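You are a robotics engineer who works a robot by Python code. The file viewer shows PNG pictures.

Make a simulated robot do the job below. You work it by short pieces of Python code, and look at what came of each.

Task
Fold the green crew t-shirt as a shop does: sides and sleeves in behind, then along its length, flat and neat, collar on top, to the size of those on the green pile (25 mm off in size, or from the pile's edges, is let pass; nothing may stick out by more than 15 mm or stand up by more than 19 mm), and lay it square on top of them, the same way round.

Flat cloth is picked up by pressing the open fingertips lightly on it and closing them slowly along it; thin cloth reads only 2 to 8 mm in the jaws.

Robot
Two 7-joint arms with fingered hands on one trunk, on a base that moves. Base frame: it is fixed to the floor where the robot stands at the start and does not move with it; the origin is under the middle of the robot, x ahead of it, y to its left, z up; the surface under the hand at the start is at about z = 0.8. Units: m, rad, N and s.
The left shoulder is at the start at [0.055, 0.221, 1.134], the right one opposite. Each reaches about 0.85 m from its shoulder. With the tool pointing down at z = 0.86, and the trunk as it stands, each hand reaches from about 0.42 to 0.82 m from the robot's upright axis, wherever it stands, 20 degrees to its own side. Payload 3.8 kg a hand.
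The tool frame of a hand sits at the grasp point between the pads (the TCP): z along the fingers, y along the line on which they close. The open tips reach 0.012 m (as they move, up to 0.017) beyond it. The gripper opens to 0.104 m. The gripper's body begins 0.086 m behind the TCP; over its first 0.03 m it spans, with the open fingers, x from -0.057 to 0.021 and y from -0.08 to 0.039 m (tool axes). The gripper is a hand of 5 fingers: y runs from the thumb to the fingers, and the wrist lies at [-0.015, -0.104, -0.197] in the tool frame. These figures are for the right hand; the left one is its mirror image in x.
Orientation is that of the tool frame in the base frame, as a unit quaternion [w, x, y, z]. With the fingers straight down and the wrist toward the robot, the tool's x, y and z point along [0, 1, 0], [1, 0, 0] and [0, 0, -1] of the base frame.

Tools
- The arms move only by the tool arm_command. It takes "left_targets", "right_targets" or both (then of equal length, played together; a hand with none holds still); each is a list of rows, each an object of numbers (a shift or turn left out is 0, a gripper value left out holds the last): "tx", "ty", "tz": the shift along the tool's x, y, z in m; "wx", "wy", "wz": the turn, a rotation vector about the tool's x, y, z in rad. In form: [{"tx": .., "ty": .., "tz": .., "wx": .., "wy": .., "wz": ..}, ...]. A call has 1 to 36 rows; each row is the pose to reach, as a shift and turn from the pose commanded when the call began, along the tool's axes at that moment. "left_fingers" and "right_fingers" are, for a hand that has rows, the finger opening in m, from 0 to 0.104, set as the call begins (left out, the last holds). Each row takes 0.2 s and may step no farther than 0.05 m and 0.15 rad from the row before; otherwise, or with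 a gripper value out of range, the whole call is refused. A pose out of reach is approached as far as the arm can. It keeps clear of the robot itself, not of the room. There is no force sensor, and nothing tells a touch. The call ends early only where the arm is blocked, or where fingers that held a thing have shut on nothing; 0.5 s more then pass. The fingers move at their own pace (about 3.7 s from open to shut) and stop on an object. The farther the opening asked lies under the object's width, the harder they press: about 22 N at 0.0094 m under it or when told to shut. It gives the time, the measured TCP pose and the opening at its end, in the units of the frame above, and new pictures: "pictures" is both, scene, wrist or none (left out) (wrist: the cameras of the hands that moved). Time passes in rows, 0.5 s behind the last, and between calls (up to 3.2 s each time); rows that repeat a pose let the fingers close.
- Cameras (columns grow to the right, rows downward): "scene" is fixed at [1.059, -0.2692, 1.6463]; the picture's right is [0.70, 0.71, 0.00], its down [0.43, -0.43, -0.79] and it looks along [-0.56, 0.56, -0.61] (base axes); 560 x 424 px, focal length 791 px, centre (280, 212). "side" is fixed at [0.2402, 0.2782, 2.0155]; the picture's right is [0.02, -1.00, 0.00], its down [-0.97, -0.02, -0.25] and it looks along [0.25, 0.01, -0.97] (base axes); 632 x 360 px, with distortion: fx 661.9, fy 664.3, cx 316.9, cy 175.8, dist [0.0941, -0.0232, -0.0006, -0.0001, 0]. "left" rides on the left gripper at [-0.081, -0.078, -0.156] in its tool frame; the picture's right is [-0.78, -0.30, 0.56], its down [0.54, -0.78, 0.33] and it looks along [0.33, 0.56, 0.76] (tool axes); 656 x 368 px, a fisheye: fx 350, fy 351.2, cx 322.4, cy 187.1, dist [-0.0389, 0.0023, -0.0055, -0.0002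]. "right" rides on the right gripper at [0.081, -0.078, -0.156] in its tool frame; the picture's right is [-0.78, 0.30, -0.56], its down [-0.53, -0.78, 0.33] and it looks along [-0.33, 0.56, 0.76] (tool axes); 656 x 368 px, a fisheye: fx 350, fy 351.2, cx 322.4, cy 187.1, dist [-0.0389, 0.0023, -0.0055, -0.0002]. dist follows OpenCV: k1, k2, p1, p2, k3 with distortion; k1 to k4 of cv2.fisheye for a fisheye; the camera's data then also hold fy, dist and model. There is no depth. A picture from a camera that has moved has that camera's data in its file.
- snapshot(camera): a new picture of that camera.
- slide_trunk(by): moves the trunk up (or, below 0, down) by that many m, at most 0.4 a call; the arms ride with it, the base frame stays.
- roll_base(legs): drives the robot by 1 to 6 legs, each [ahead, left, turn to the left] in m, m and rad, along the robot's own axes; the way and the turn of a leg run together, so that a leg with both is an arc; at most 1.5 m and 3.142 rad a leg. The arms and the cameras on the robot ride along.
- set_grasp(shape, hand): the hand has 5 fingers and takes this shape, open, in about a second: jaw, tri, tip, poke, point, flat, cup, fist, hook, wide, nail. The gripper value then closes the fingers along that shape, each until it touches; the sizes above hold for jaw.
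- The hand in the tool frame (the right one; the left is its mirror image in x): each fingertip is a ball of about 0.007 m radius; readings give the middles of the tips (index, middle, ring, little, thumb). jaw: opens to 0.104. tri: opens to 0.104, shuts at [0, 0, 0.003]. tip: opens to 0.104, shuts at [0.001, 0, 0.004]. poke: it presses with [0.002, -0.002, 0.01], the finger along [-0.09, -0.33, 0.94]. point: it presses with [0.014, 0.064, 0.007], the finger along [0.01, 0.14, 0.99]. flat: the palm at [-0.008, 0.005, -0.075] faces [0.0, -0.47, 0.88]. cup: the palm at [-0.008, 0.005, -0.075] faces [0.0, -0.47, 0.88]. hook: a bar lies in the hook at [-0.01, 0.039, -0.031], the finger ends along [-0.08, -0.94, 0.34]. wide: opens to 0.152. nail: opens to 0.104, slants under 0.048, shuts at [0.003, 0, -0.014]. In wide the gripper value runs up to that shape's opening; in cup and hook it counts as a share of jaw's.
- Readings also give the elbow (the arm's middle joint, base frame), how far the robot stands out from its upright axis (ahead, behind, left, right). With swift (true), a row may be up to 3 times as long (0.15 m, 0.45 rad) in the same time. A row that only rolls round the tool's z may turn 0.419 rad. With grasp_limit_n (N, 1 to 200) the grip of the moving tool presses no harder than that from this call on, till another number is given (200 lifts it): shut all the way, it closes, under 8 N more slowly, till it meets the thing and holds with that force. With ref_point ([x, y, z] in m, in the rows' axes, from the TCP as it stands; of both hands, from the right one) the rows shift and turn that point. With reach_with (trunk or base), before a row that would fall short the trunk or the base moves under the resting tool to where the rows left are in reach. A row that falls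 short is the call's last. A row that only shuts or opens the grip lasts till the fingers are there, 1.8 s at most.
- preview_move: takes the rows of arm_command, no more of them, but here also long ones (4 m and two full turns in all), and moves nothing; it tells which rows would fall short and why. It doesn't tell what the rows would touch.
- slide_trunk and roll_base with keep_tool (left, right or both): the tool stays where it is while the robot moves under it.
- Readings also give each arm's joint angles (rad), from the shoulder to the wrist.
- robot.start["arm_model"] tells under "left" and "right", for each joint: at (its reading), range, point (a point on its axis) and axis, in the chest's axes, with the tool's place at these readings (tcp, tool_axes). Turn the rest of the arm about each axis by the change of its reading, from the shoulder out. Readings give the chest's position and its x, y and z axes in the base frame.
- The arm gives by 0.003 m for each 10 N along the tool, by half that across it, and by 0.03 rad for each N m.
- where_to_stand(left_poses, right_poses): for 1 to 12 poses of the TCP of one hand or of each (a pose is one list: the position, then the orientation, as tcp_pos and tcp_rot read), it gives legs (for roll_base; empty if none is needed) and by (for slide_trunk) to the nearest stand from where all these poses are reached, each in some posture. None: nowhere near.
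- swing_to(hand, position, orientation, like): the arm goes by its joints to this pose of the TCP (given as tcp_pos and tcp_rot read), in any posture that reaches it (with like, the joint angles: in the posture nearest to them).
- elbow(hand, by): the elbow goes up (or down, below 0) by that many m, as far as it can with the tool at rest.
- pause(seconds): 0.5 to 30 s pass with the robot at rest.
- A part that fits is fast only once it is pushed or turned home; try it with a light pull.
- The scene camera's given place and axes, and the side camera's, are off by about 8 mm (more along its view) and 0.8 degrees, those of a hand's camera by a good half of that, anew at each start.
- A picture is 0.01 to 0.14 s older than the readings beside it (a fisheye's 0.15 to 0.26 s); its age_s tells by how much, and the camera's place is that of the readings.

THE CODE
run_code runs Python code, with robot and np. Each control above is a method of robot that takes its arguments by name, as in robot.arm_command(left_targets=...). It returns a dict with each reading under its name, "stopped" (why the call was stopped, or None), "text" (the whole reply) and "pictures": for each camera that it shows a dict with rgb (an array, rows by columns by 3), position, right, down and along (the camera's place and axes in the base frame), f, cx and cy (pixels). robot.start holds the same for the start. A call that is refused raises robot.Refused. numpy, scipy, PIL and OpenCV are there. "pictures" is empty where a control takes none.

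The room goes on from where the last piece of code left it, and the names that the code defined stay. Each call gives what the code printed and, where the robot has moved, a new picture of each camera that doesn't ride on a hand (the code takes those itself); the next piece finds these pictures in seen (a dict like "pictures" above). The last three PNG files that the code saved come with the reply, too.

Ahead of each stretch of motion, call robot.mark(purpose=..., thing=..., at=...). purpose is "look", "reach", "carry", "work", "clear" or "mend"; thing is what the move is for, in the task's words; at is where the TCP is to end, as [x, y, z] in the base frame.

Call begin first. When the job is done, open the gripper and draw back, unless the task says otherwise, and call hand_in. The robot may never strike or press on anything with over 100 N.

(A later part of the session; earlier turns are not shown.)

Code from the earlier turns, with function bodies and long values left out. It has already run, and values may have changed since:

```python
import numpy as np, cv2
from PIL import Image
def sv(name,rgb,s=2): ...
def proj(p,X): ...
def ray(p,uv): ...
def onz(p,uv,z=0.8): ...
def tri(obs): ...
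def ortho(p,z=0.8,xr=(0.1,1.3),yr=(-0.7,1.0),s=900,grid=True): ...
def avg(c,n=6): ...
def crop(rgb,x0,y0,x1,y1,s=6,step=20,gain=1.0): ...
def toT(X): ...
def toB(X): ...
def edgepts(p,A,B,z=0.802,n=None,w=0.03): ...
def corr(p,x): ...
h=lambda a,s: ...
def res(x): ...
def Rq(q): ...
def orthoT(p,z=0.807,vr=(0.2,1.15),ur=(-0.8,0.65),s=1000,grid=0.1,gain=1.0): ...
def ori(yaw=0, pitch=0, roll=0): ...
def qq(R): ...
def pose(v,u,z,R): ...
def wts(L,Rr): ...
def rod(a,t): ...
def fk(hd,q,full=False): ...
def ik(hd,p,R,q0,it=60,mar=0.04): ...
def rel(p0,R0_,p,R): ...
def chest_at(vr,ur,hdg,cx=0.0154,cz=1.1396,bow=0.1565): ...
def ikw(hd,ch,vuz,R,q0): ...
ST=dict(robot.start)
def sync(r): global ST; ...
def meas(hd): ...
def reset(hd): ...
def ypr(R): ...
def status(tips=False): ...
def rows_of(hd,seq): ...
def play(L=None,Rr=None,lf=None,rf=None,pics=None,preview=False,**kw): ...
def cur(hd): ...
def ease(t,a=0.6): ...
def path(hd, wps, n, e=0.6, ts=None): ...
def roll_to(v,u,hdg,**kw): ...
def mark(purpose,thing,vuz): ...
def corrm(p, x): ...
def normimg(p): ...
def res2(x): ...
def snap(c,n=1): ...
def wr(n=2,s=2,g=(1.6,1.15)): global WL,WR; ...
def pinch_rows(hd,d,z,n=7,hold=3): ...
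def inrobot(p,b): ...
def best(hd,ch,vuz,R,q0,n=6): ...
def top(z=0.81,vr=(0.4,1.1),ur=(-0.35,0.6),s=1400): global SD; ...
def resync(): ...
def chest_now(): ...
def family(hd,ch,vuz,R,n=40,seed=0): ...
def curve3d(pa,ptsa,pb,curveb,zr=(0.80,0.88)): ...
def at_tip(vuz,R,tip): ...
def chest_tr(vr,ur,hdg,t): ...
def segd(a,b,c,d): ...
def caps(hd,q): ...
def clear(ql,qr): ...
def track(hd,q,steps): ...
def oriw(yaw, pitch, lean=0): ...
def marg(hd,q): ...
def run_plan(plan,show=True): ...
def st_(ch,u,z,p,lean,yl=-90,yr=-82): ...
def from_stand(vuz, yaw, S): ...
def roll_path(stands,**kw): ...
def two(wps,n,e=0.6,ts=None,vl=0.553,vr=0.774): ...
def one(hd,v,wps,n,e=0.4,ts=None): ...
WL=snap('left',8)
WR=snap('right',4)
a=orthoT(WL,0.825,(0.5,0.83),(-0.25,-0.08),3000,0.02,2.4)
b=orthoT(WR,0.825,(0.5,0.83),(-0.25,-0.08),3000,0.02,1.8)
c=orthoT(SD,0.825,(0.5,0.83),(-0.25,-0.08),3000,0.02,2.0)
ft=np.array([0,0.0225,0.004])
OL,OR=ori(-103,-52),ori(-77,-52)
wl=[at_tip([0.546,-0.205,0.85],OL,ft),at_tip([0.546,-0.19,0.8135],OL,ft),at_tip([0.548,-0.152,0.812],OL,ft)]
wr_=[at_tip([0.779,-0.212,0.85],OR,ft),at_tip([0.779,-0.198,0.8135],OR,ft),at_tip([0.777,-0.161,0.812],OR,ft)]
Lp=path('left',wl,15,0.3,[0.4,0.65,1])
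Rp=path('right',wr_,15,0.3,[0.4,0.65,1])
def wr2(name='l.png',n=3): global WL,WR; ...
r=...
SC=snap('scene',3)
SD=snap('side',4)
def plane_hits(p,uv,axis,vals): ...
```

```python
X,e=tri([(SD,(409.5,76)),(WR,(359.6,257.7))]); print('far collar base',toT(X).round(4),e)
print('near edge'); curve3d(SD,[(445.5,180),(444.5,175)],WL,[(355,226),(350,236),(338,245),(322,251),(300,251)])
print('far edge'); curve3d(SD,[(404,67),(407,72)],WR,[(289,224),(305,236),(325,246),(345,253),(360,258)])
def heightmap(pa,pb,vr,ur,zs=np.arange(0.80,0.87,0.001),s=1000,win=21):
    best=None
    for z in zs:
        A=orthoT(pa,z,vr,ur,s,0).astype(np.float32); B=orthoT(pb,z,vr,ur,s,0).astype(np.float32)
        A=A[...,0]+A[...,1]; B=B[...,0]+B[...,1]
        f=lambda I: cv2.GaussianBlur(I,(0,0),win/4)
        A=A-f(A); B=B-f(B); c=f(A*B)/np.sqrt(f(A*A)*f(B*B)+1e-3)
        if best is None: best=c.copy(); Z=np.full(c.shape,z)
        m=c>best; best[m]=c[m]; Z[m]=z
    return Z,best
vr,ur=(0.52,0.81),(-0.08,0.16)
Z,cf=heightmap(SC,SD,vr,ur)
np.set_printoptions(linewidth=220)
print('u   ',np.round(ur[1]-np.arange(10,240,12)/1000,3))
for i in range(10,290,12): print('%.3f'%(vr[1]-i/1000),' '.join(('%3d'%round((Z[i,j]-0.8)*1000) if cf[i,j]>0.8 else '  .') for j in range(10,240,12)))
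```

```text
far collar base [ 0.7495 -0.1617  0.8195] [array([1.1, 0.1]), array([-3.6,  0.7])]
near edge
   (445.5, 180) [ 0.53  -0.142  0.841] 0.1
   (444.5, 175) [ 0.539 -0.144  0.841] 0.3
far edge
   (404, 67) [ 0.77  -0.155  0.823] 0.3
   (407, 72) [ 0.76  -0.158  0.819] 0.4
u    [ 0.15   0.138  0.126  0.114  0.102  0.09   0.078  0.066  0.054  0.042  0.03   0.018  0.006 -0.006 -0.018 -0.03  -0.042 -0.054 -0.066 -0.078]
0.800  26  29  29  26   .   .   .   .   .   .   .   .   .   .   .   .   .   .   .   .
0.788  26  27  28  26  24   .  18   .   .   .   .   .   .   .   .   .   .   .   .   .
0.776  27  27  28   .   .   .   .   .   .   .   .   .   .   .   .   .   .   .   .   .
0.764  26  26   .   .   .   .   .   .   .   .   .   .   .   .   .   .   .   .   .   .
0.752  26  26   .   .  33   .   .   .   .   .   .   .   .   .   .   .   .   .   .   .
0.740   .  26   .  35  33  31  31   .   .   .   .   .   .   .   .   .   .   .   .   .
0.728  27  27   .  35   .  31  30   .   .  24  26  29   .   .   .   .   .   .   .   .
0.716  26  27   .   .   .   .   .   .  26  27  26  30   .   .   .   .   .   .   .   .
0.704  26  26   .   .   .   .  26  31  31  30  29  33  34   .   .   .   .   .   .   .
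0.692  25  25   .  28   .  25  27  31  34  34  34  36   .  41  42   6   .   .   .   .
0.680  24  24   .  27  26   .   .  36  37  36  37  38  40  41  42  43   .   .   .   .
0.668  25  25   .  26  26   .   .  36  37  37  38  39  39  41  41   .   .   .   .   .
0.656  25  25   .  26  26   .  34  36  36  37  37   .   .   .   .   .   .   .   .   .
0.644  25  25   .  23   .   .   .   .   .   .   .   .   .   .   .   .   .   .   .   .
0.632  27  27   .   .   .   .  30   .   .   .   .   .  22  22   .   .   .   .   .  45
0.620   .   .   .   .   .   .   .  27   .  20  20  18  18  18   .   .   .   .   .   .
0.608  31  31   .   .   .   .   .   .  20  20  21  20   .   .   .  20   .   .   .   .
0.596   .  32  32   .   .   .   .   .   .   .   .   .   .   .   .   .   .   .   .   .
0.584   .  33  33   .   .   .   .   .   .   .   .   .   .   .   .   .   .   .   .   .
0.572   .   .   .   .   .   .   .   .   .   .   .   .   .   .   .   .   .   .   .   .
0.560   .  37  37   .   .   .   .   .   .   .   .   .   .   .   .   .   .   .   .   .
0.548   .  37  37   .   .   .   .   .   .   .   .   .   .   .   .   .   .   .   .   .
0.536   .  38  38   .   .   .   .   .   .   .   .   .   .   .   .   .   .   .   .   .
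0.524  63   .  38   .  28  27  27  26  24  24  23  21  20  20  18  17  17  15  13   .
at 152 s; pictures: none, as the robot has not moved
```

```python
cr=lambda pts:[((x-748)/2.2+136,y/2.2+100) for x,y in pts]; cl=lambda pts:[(x/2.2+180,y/2.2+100) for x,y in pts]
print('far side'); curve3d(SD,[(392,59.5),(385,62),(378,64.5),(370,67)],WR,cr([(1085,272),(1060,280),(1020,315),(980,355),(900,425),(800,495),(750,530)]))
print('near side'); curve3d(SD,[(440,181.5),(430,185),(420,187),(410,191)],WL,cl([(385,278),(430,290),(460,315),(495,365),(600,420),(700,500),(745,535)]))
print('scoop R'); curve3d(SD,[(405,78),(399,81),(393,89)],WR,cr([(1240,347),(1200,365),(1165,400),(1150,460),(1145,520),(1160,585)]))
```

```text
far side
   (392, 59.5) [ 0.796 -0.141  0.816] 0.2
   (385, 62) [ 0.795 -0.126  0.816] 0.3
   (378, 64.5) [ 0.794 -0.11   0.818] 0.2
   (370, 67) [ 0.793 -0.093  0.82 ] 0.5
near side
   (440, 181.5) [ 0.534 -0.137  0.821] 1.2
   (430, 185) [ 0.537 -0.121  0.804] 0.2
   (420, 187) [ 0.54  -0.103  0.8  ] 2.2
   (410, 191) [ 0.537 -0.08   0.811] 0.3
scoop R
   (405, 78) [ 0.75  -0.15   0.818] 0.0
   (399, 81) [ 0.748 -0.137  0.819] 0.2
   (393, 89) [ 0.733 -0.118  0.827] 0.3
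at 152 s; pictures: none, as the robot has not moved
```

```python
resync()
fto=lambda g: np.array([0,0.0075+g/2 if g>0 else 0.003,0.004])
def fpose(vuz,yaw,pitch,g,lean=0): return at_tip(vuz,oriw(yaw,pitch,lean),fto(g))
mark('reach','shoulder edges of the green t-shirt',[0.55,-0.13,0.825])
Lp=path('left',[fpose([0.548,-0.152,0.8145],-103,-32,0.044),fpose([0.548,-0.152,0.8155],-103,-12,0.044)],7,0.3)
Rp=path('right',[fpose([0.777,-0.162,0.8145],-77,-32,0.044),fpose([0.777,-0.162,0.8155],-77,-12,0.044)],7,0.3)
r=play(Lp,Rp,preview=True)
if 'short' not in r['text']:
    r=play(Lp,Rp,lf=0.044,rf=0.044); status(); wr2('a.png')
```

```text
every row is in reach
left meas [ 0.5554 -0.1246  0.8262] ypr [-103.5  -11.5   -0.6] gap 0.0446 | cmd [ 0.5543 -0.1247  0.8255] [-103.  -12.    0.]
right meas [ 0.7709 -0.1338  0.8248] ypr [-76.9 -11.7   0.2] gap 0.0450 | cmd [ 0.7707 -0.1347  0.8255] [-77. -12.   0.]
base [ 0.0896 -0.2856] 25.3 t 154.3 stopped None
at 154 s; pictures: scene, side, a.png
```

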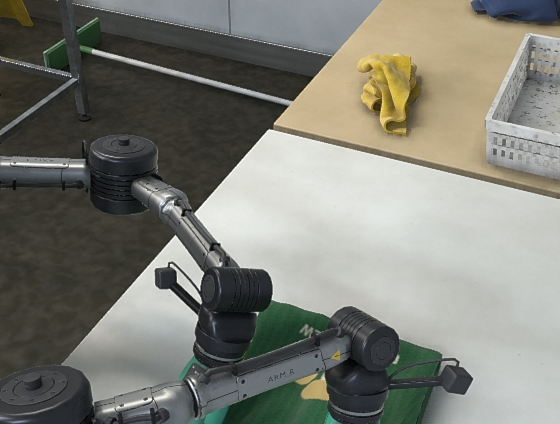

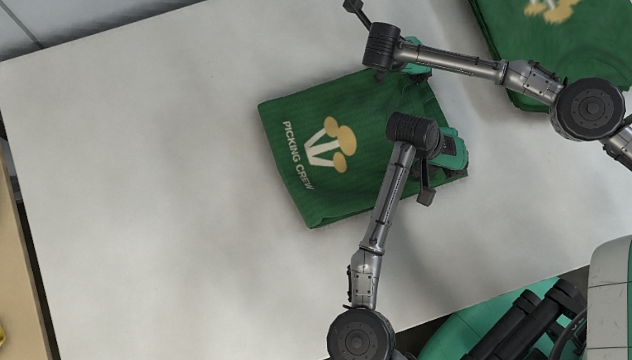

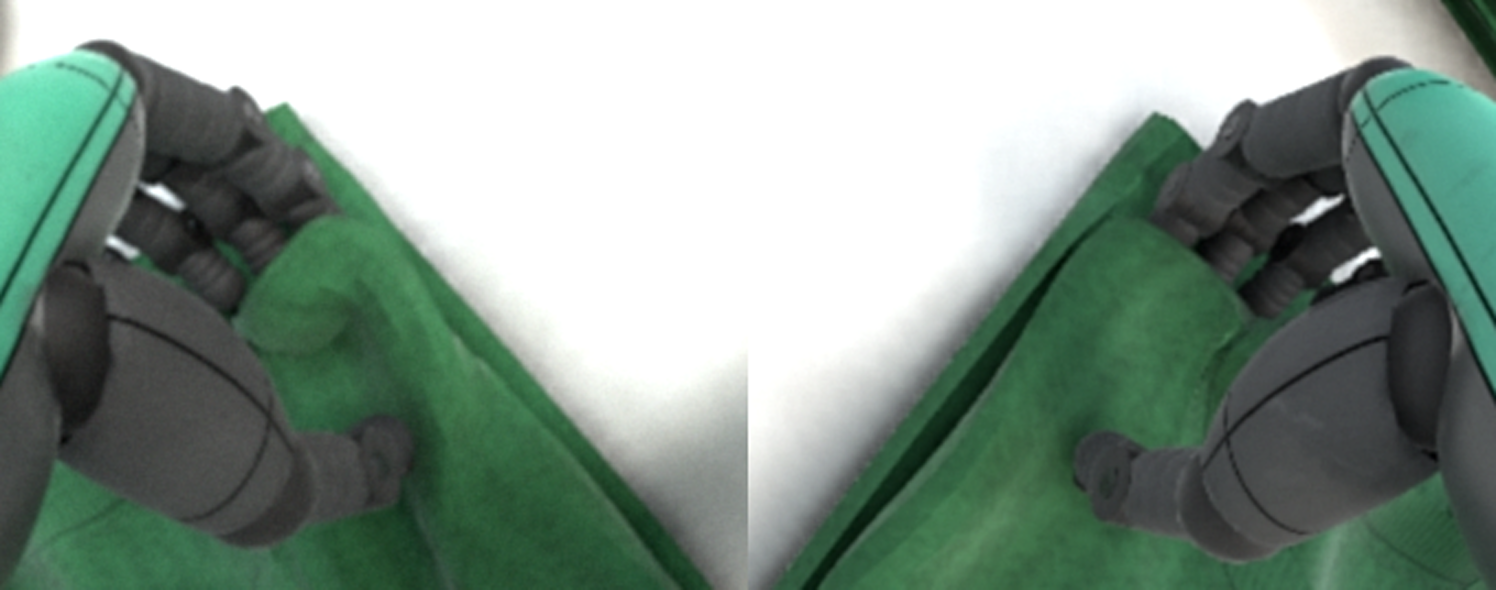

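```python
n=8; Lp=[];Rp=[]
for i in range(1,n+3):
    t=min(1,i/n); g=0.044*(1-t)
    Lp.append(fpose([0.548,-0.152+0.011*t,0.8155+0.005*t],-103,-12-22*t,g)); Rp.append(fpose([0.777,-0.162+0.011*t,0.8155+0.005*t],-77,-12-22*t,g))
r=play(Lp,Rp,lf=0,rf=0); status(True); wr2('a.png')
mark('work','draw the top half of the green t-shirt over the hem',[0.548,-0.15,0.855])
Lp=path('left',[fpose([0.548,-0.15,0.852],-100,-45,0)],4); Rp=path('right',[fpose([0.777,-0.158,0.852],-80,-45,0)],4)
r=play(Lp,Rp); status(); wr2('b.png'); top(0.815,(0.42,0.92),(-0.35,0.25),2000)
```

```text
left meas [ 0.5487 -0.1402  0.826 ] ypr [-103.6  -33.6   -0.5] gap 0.0000 | cmd [ 0.5481 -0.1408  0.8255] [-103.  -34.   -0.]
   tips [[-0.0067, 0.0029, 0.0043], [0.0106, 0.0016, 0.0046], [0.0281, -0.0005, 0.0], [0.0419, 0.0022, -0.0115], [0.0007, -0.0098, 0.0038]]
right meas [ 0.7764 -0.1491  0.8241] ypr [-76.9 -33.8   0. ] gap 0.0000 | cmd [ 0.7769 -0.1508  0.8255] [-77. -34.   0.]
   tips [[0.0046, 0.0074, 0.0043], [-0.0122, 0.0022, 0.005], [-0.0278, 0.0002, 0.0002], [-0.0435, 0.0026, -0.0117], [-0.0017, -0.006, 0.0044]]
base [ 0.0896 -0.2856] 25.3 t 157.4 stopped None
left meas [ 0.5493 -0.1496  0.8582] ypr [-101.   -44.8   -1. ] gap 0.0000 | cmd [ 0.5479 -0.1507  0.8569] [-100.  -45.   -0.]
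right meas [ 0.7767 -0.1572  0.8556] ypr [-80.4 -44.5  -0.2] gap 0.0000 | cmd [ 0.7771 -0.1587  0.8569] [-80. -45.  -0.]
base [ 0.0896 -0.2856] 25.3 t 158.7 stopped None
at 159 s; pictures: scene, side, a.png, b.png, t.png
```

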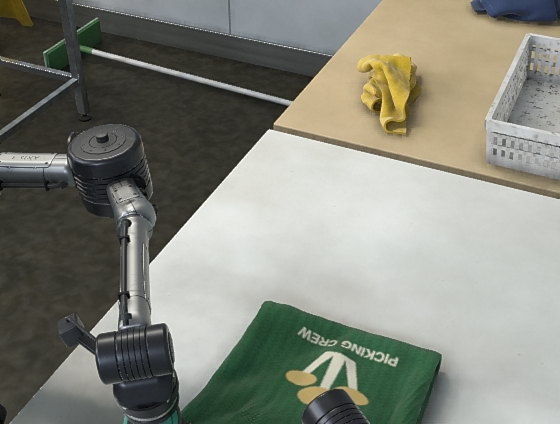

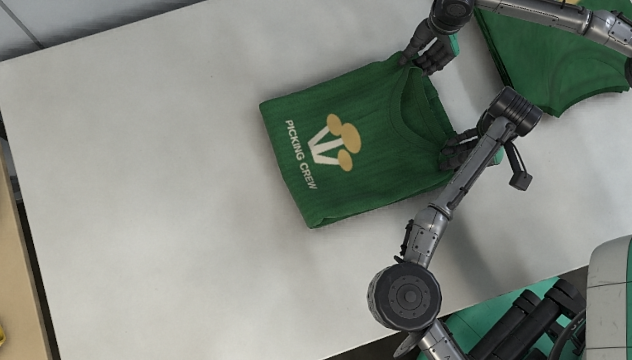

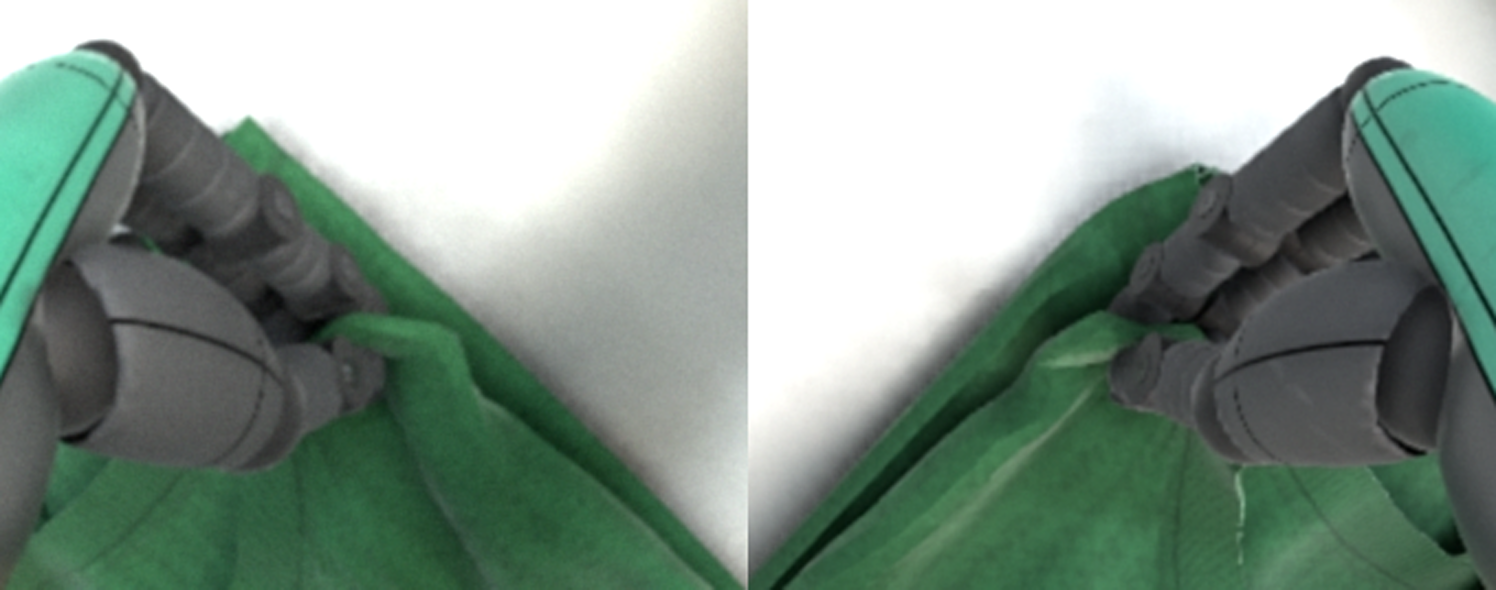

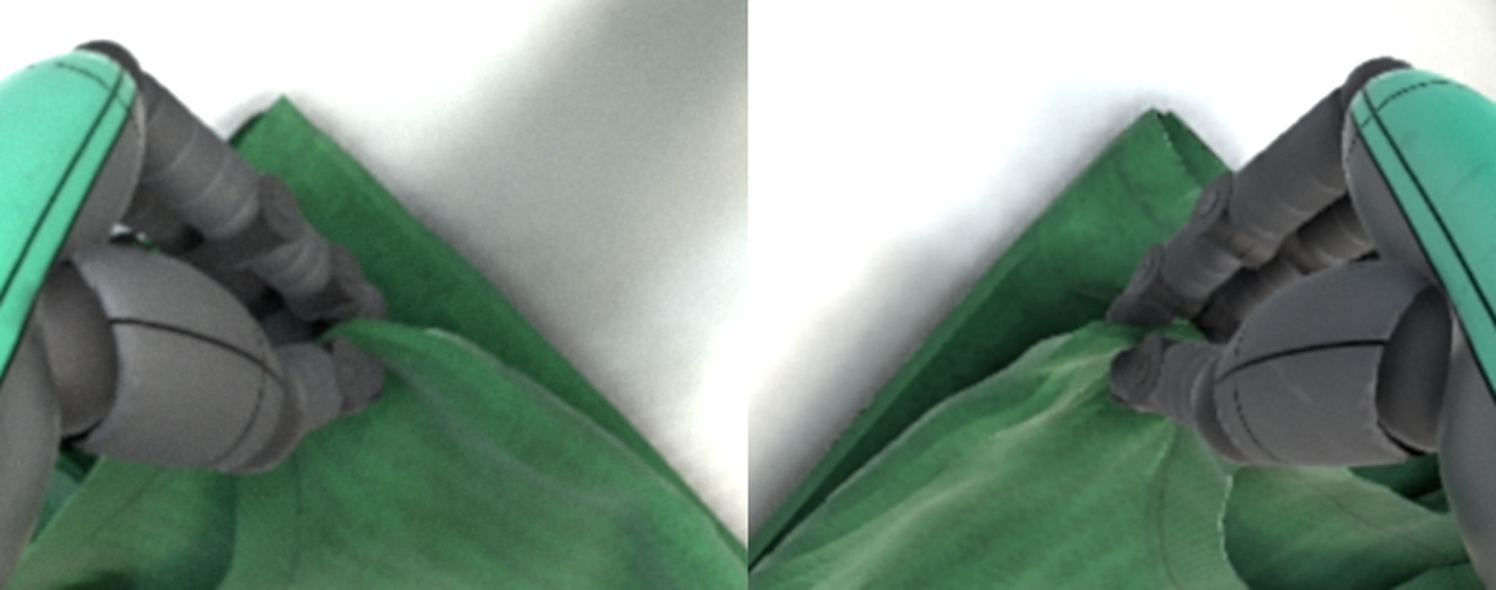

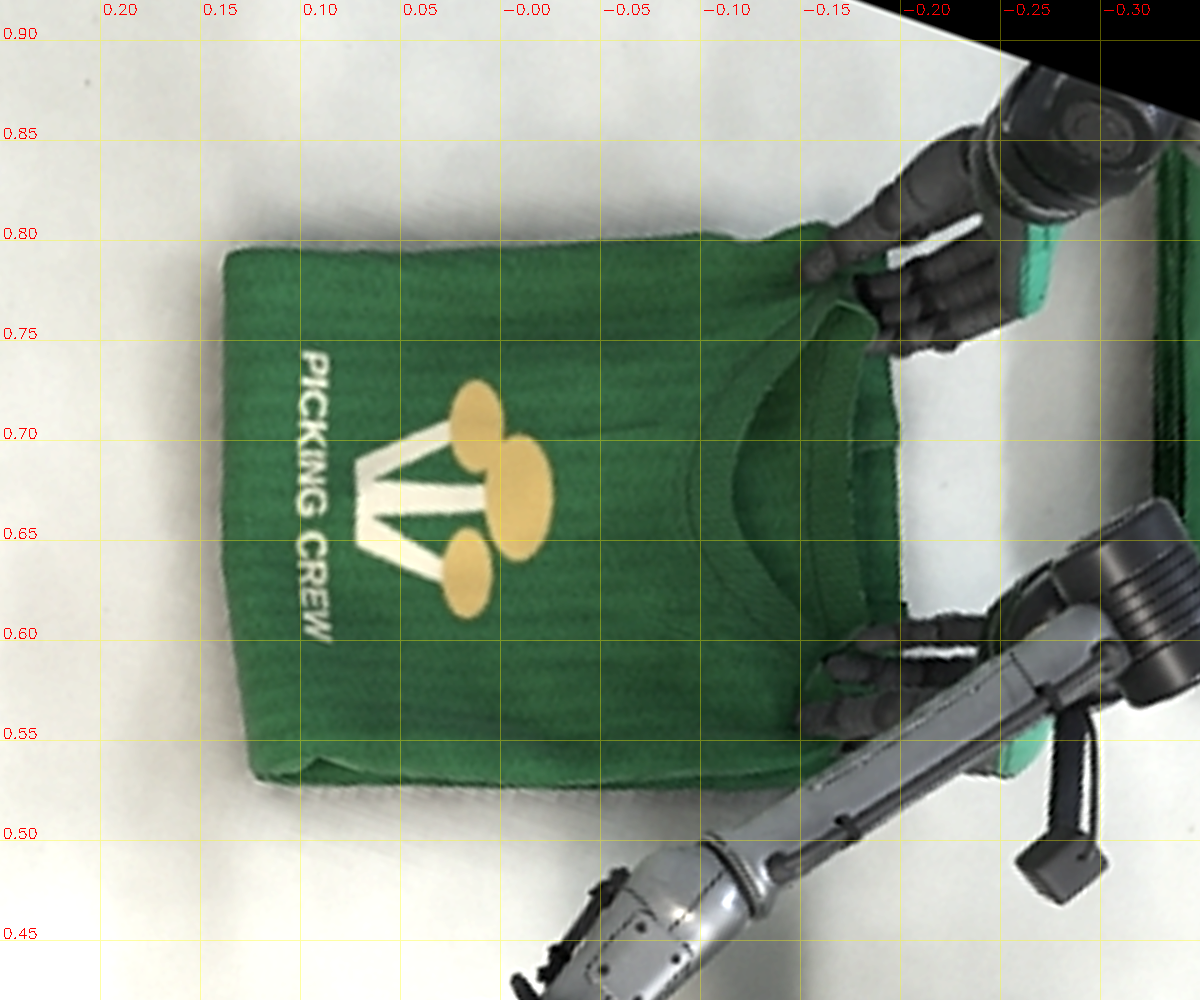

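```python
import inspect
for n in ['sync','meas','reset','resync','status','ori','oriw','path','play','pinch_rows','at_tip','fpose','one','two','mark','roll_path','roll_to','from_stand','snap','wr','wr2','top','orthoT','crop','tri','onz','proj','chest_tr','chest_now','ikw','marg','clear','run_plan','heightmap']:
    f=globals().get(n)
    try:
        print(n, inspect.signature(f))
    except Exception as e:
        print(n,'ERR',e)
status()
top(0.815,(0.42,0.92),(-0.35,0.25),2000)
wr()
```

```text
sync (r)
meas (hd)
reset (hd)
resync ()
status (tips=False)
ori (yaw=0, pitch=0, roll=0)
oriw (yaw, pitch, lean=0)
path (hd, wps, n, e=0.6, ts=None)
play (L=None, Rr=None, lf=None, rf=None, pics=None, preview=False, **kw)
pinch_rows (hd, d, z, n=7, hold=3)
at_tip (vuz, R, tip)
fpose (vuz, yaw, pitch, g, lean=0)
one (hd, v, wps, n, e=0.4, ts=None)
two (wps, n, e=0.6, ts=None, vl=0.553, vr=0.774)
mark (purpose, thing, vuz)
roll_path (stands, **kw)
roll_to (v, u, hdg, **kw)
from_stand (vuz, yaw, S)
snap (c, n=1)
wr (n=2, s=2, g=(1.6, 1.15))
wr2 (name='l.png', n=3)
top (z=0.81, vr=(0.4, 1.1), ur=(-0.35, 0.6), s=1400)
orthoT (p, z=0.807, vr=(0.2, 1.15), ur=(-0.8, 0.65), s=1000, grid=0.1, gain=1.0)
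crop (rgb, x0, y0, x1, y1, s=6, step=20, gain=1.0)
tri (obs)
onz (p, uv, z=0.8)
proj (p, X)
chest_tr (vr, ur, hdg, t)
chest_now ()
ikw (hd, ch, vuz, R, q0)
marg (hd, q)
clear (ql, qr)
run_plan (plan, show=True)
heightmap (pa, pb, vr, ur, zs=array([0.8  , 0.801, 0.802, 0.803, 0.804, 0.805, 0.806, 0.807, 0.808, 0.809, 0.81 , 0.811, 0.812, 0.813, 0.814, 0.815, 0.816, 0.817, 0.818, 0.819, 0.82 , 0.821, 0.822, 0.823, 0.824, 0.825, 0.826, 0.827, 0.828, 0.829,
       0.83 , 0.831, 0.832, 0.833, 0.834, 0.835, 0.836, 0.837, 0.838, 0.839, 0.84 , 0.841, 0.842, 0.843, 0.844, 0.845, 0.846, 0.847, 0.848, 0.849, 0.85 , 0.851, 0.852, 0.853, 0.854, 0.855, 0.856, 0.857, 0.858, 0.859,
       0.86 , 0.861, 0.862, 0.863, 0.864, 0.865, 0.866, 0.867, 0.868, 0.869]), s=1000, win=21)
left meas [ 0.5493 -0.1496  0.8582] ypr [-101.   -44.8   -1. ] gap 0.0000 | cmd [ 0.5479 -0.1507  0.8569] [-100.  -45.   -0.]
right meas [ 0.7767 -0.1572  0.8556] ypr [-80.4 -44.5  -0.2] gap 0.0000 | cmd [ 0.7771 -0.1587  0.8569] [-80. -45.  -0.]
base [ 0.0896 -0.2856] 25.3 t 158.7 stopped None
at 159 s; pictures: t.png, l.png, r.png
```

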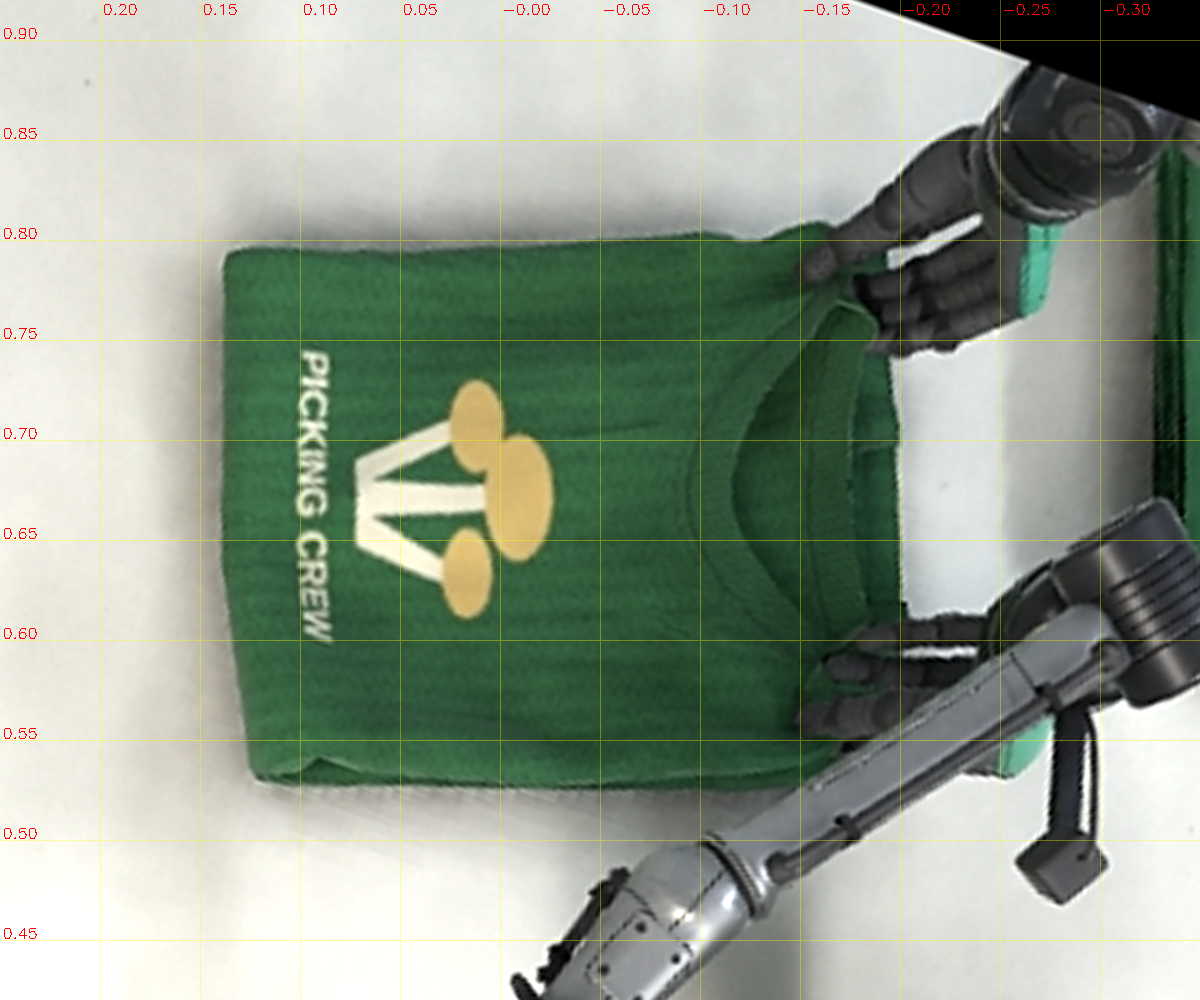

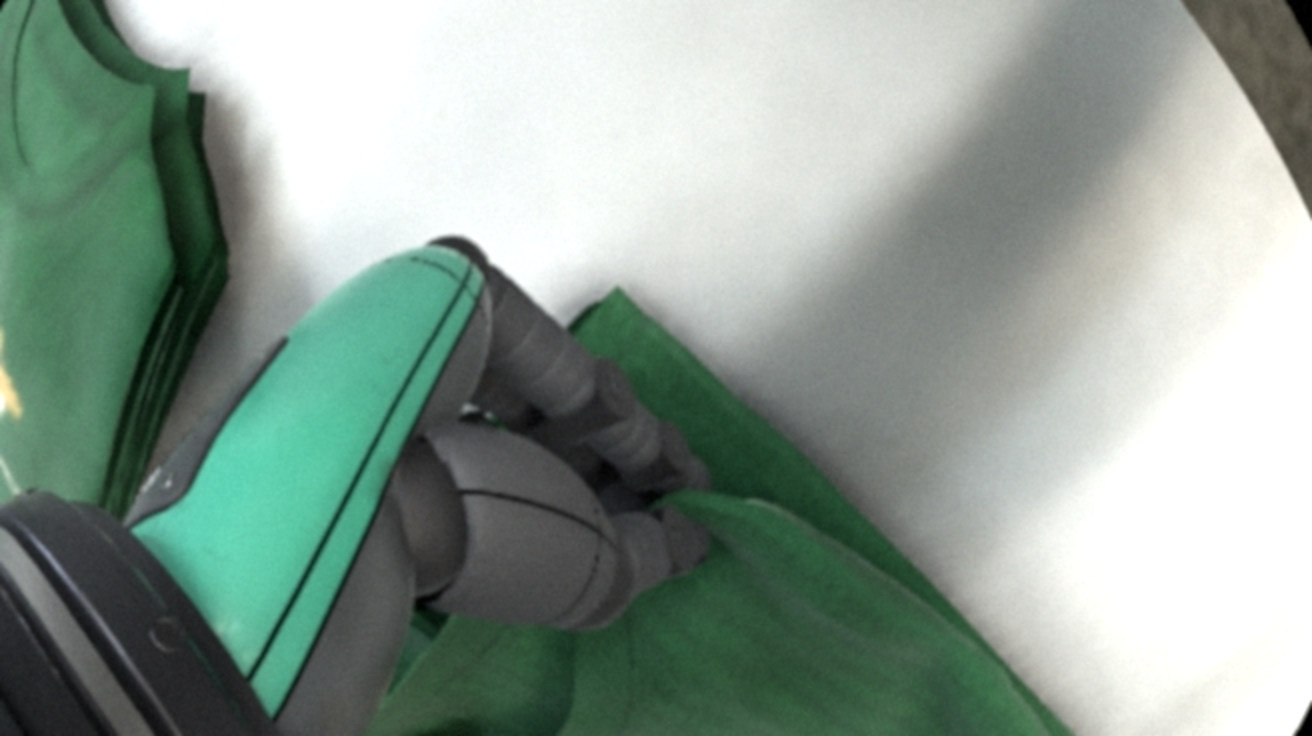

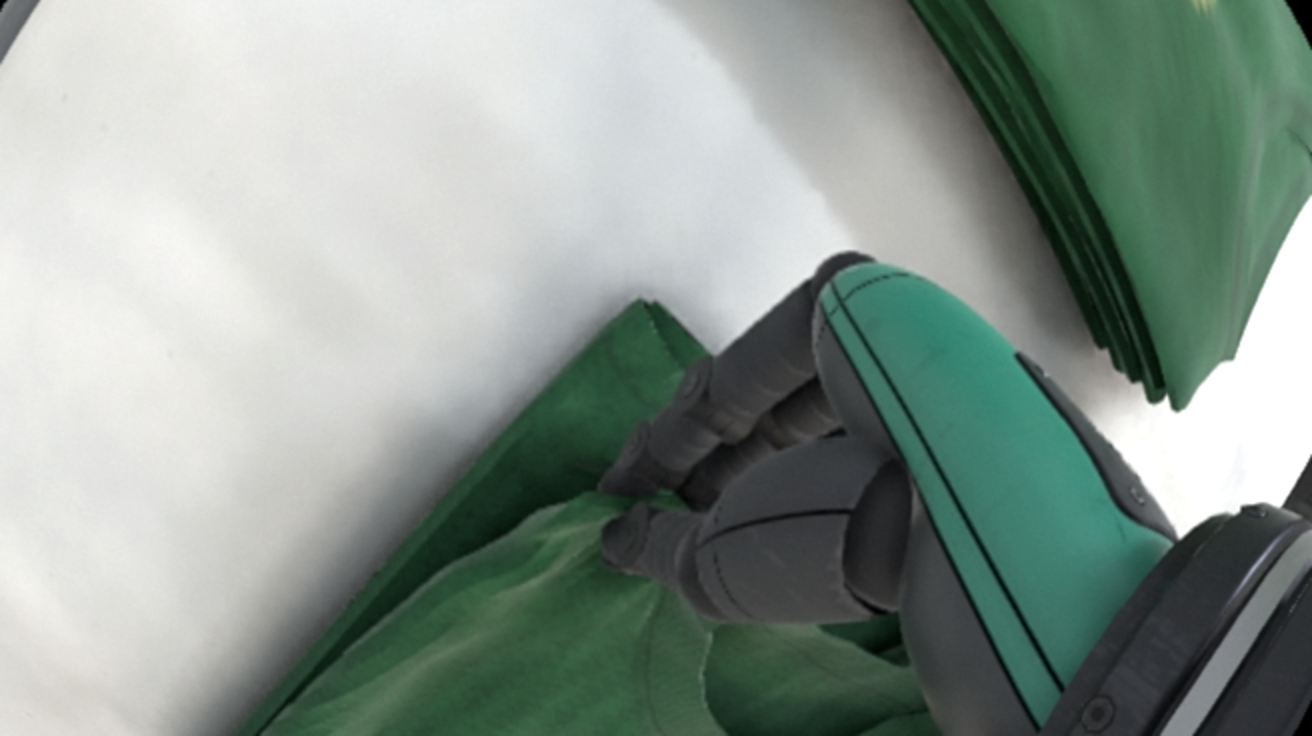

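```python
mark('work','green crew t-shirt: draw the top half level with the hem',(0.548,-0.190,0.862))
L=path('left',[((0.548,-0.170,0.866),ori(-100,-45)),((0.549,-0.190,0.862),ori(-100,-45))],5)
Rr=path('right',[((0.777,-0.176,0.866),ori(-80,-45)),((0.776,-0.194,0.862),ori(-80,-45))],5)
r=play(L,Rr,preview=True); print(r['text'][:400])
if 'short' not in r['text']:
    r=play(L,Rr)
status()
top(0.815,(0.42,0.92),(-0.35,0.25),2000)
wr()
```

```text
every row is in reach
every row is in reach
left fingertips at the last pose, as now bent (base frame): [[0.575, 0.015, 0.858], [0.592, 0.019, 0.858], [0.609, 0.021, 0.862], [0.625, 0.014, 0.869], [0.581, 0.026, 0.867]]
right fingertips at the last pose, as now bent (base frame): [[0.799, 0.094, 0.853], [0.781, 0.088, 0.856], [0.769, 0.079, 0.861], [0.761, 0.063, 0.869], [0.789, 0.098, 0.863]]
left meas [ 0.55   -0.1894  0.8629] ypr [-101.   -44.8   -0.9] gap 0.0000 | cmd [ 0.549 -0.19   0.862] [-100.  -45.   -0.]
right meas [ 0.7757 -0.1926  0.8609] ypr [-80.4 -44.5  -0.2] gap 0.0000 | cmd [ 0.776 -0.194  0.862] [-80. -45.   0.]
base [ 0.0896 -0.2856] 25.3 t 160.6 stopped None
at 161 s; pictures: scene, side, t.png, l.png, r.png
```

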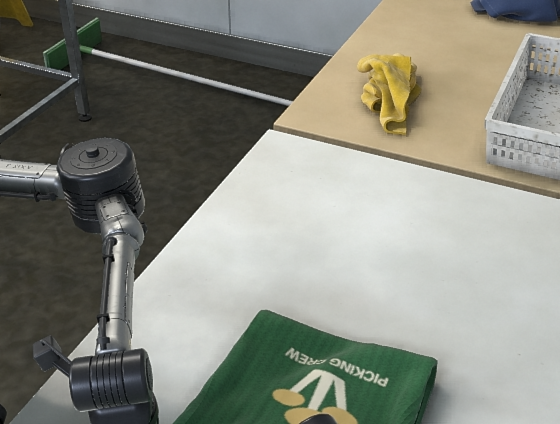

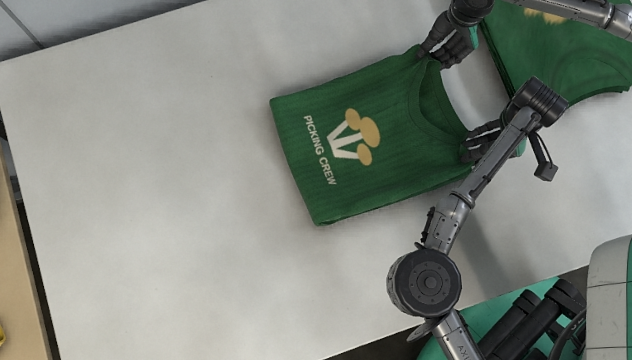

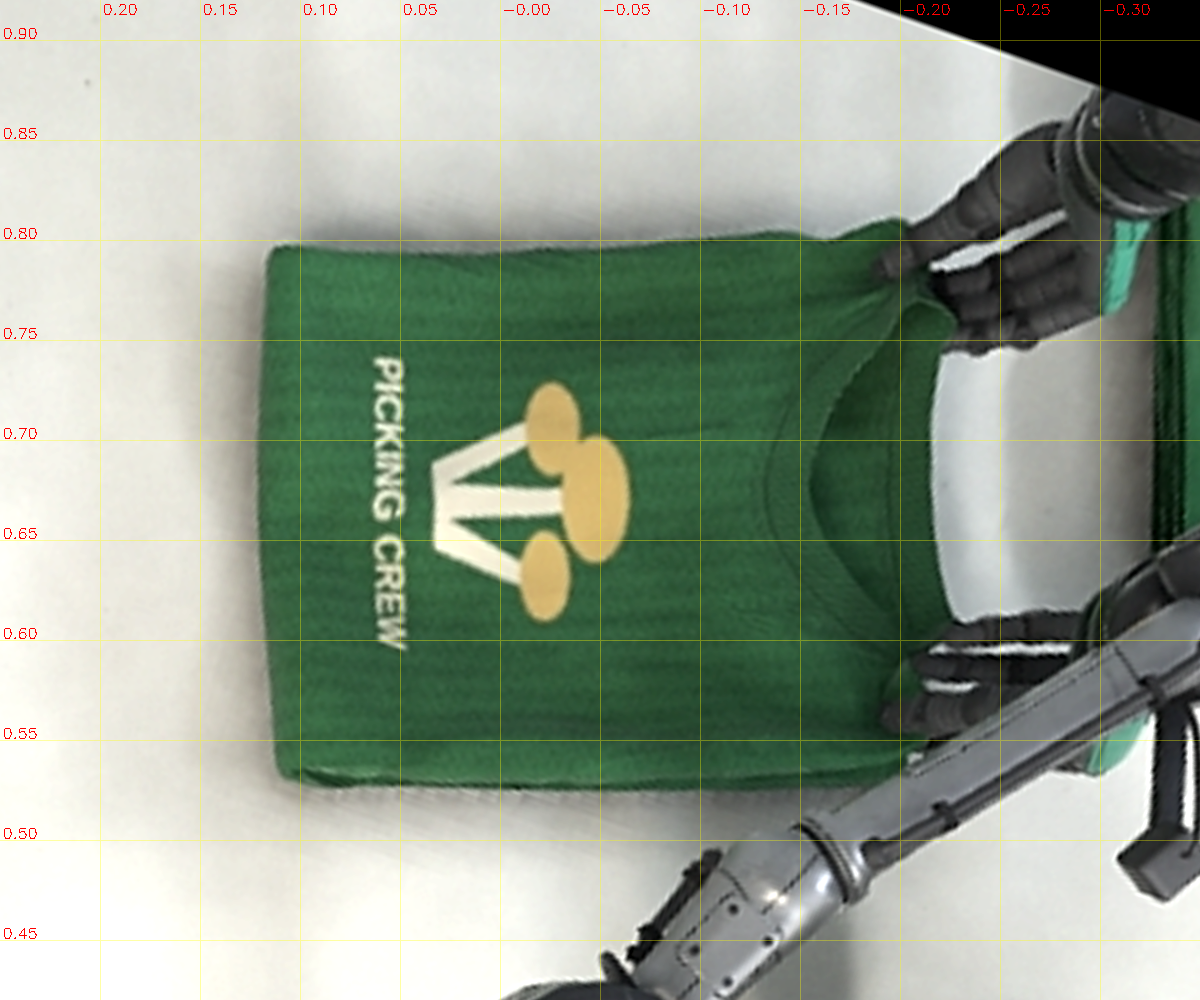

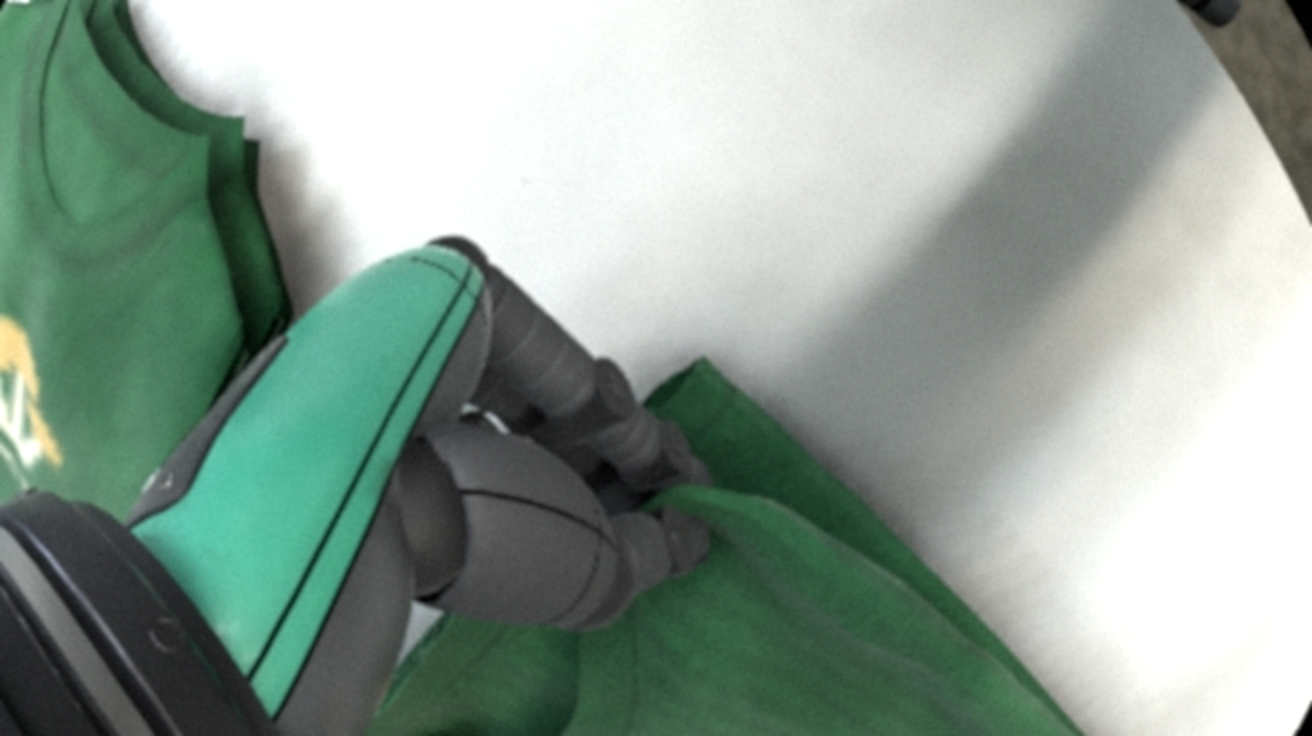

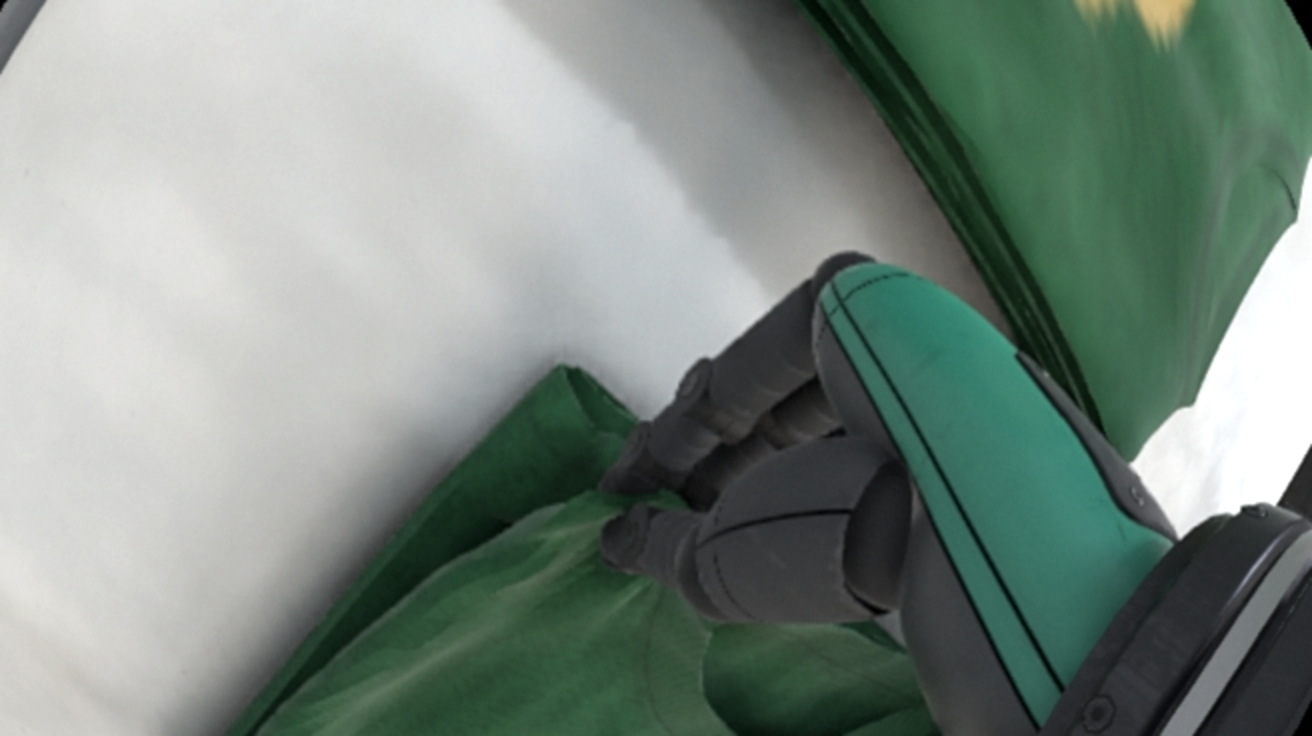

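```python
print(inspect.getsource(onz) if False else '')
for z in (0.805,0.812,0.82):
    print(z,'L hem corner',np.round(toT(onz(WL,(705/2,358/2),z)),4),'L hem edge',np.round(toT(onz(WL,(650/2,400/2),z)),4),np.round(toT(onz(WL,(420/2,650/2),z)),4))
    print(z,'R hem corner',np.round(toT(onz(WR,(562/2,366/2),z)),4),'R hem edge',np.round(toT(onz(WR,(640/2,418/2),z)),4))
from PIL import Image
im=orthoT(SD,0.86,(0.48,0.86),(-0.33,-0.08),3000)
try:
    Image.fromarray(im).save('a.png')
except Exception as e:
    im.save('a.png')
status(True)
```

```text
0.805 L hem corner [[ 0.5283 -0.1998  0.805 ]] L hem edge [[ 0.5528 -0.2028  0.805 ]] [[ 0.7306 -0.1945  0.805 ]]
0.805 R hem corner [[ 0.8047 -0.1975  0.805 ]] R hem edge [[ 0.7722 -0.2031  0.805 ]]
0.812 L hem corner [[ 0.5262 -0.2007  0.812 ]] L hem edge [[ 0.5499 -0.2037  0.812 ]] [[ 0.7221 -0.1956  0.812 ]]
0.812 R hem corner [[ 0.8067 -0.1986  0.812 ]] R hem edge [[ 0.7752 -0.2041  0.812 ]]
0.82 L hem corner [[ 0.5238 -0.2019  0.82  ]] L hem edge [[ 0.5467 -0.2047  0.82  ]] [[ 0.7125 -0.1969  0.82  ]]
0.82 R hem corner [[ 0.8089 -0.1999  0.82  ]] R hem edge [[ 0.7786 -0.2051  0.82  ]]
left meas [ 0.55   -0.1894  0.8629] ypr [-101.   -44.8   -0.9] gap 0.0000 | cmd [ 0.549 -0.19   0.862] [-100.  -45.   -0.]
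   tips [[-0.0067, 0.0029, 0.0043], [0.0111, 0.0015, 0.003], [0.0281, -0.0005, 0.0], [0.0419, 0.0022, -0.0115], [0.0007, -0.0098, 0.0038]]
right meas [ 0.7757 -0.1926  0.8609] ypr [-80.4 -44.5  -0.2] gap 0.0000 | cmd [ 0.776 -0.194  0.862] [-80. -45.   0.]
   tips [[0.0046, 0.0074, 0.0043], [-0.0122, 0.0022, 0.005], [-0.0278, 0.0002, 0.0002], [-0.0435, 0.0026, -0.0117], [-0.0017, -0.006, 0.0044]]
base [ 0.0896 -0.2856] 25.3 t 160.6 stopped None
at 161 s; pictures: a.png
```

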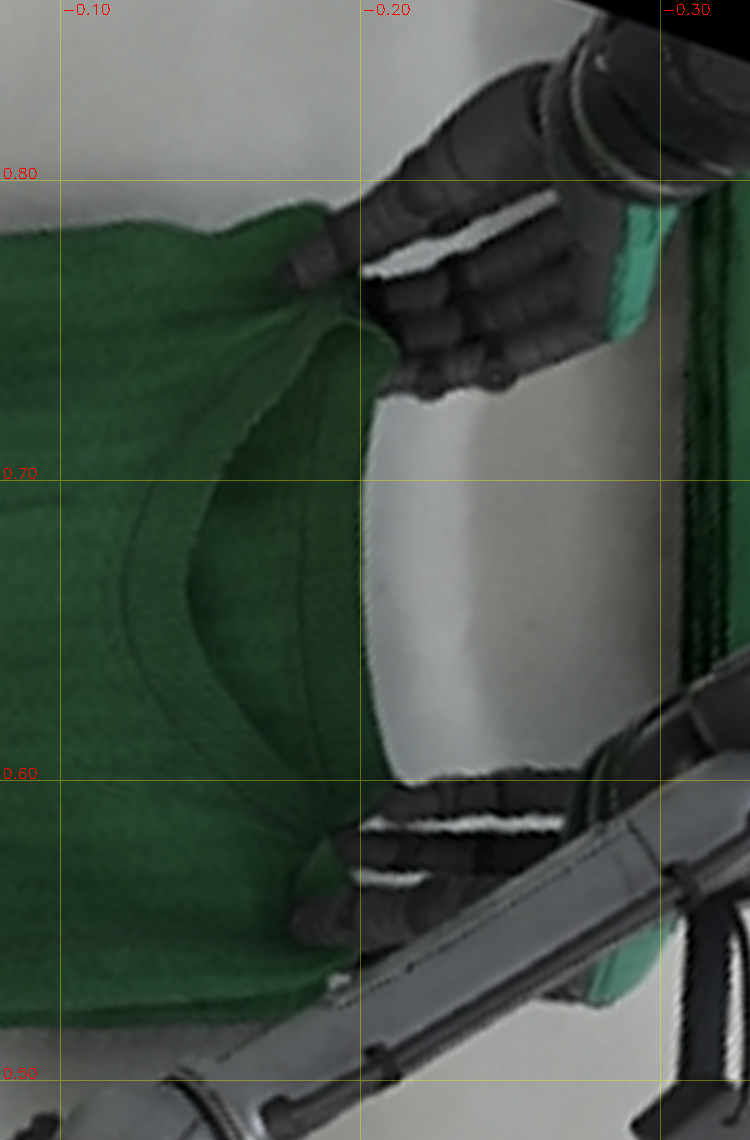

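```python
mark('work','green crew t-shirt: lay the top half on the hem',(0.548,-0.197,0.832))
L=path('left',[((0.548,-0.197,0.832),ori(-100,-45))],4)
Rr=path('right',[((0.778,-0.200,0.832),ori(-80,-45))],4)
r=play(L,Rr,preview=True); print(r['text'][:60])
if 'short' not in r['text']:
    r=play(L,Rr)
status()
top(0.825,(0.42,0.92),(-0.35,0.25),2000)
wr()
import dis
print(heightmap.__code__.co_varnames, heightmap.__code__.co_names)
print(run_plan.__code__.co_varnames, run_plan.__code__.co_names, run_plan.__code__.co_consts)
```

```text
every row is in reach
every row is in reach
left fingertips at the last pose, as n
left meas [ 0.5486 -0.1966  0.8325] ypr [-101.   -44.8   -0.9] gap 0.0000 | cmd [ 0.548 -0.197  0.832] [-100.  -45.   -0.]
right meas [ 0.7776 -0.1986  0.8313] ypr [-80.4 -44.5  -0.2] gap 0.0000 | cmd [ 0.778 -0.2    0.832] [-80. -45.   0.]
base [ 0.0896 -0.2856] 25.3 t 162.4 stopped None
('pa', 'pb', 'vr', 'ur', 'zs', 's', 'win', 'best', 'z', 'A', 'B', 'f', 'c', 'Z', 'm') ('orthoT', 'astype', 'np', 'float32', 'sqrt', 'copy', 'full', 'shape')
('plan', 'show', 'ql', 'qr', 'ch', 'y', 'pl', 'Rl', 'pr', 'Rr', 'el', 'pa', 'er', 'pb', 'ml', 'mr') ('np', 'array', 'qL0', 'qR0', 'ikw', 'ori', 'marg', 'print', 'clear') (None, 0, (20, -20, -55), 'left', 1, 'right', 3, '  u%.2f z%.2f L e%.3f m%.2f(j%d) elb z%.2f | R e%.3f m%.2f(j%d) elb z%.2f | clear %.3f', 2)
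at 162 s; pictures: scene, side, t.png, l.png, r.png
```

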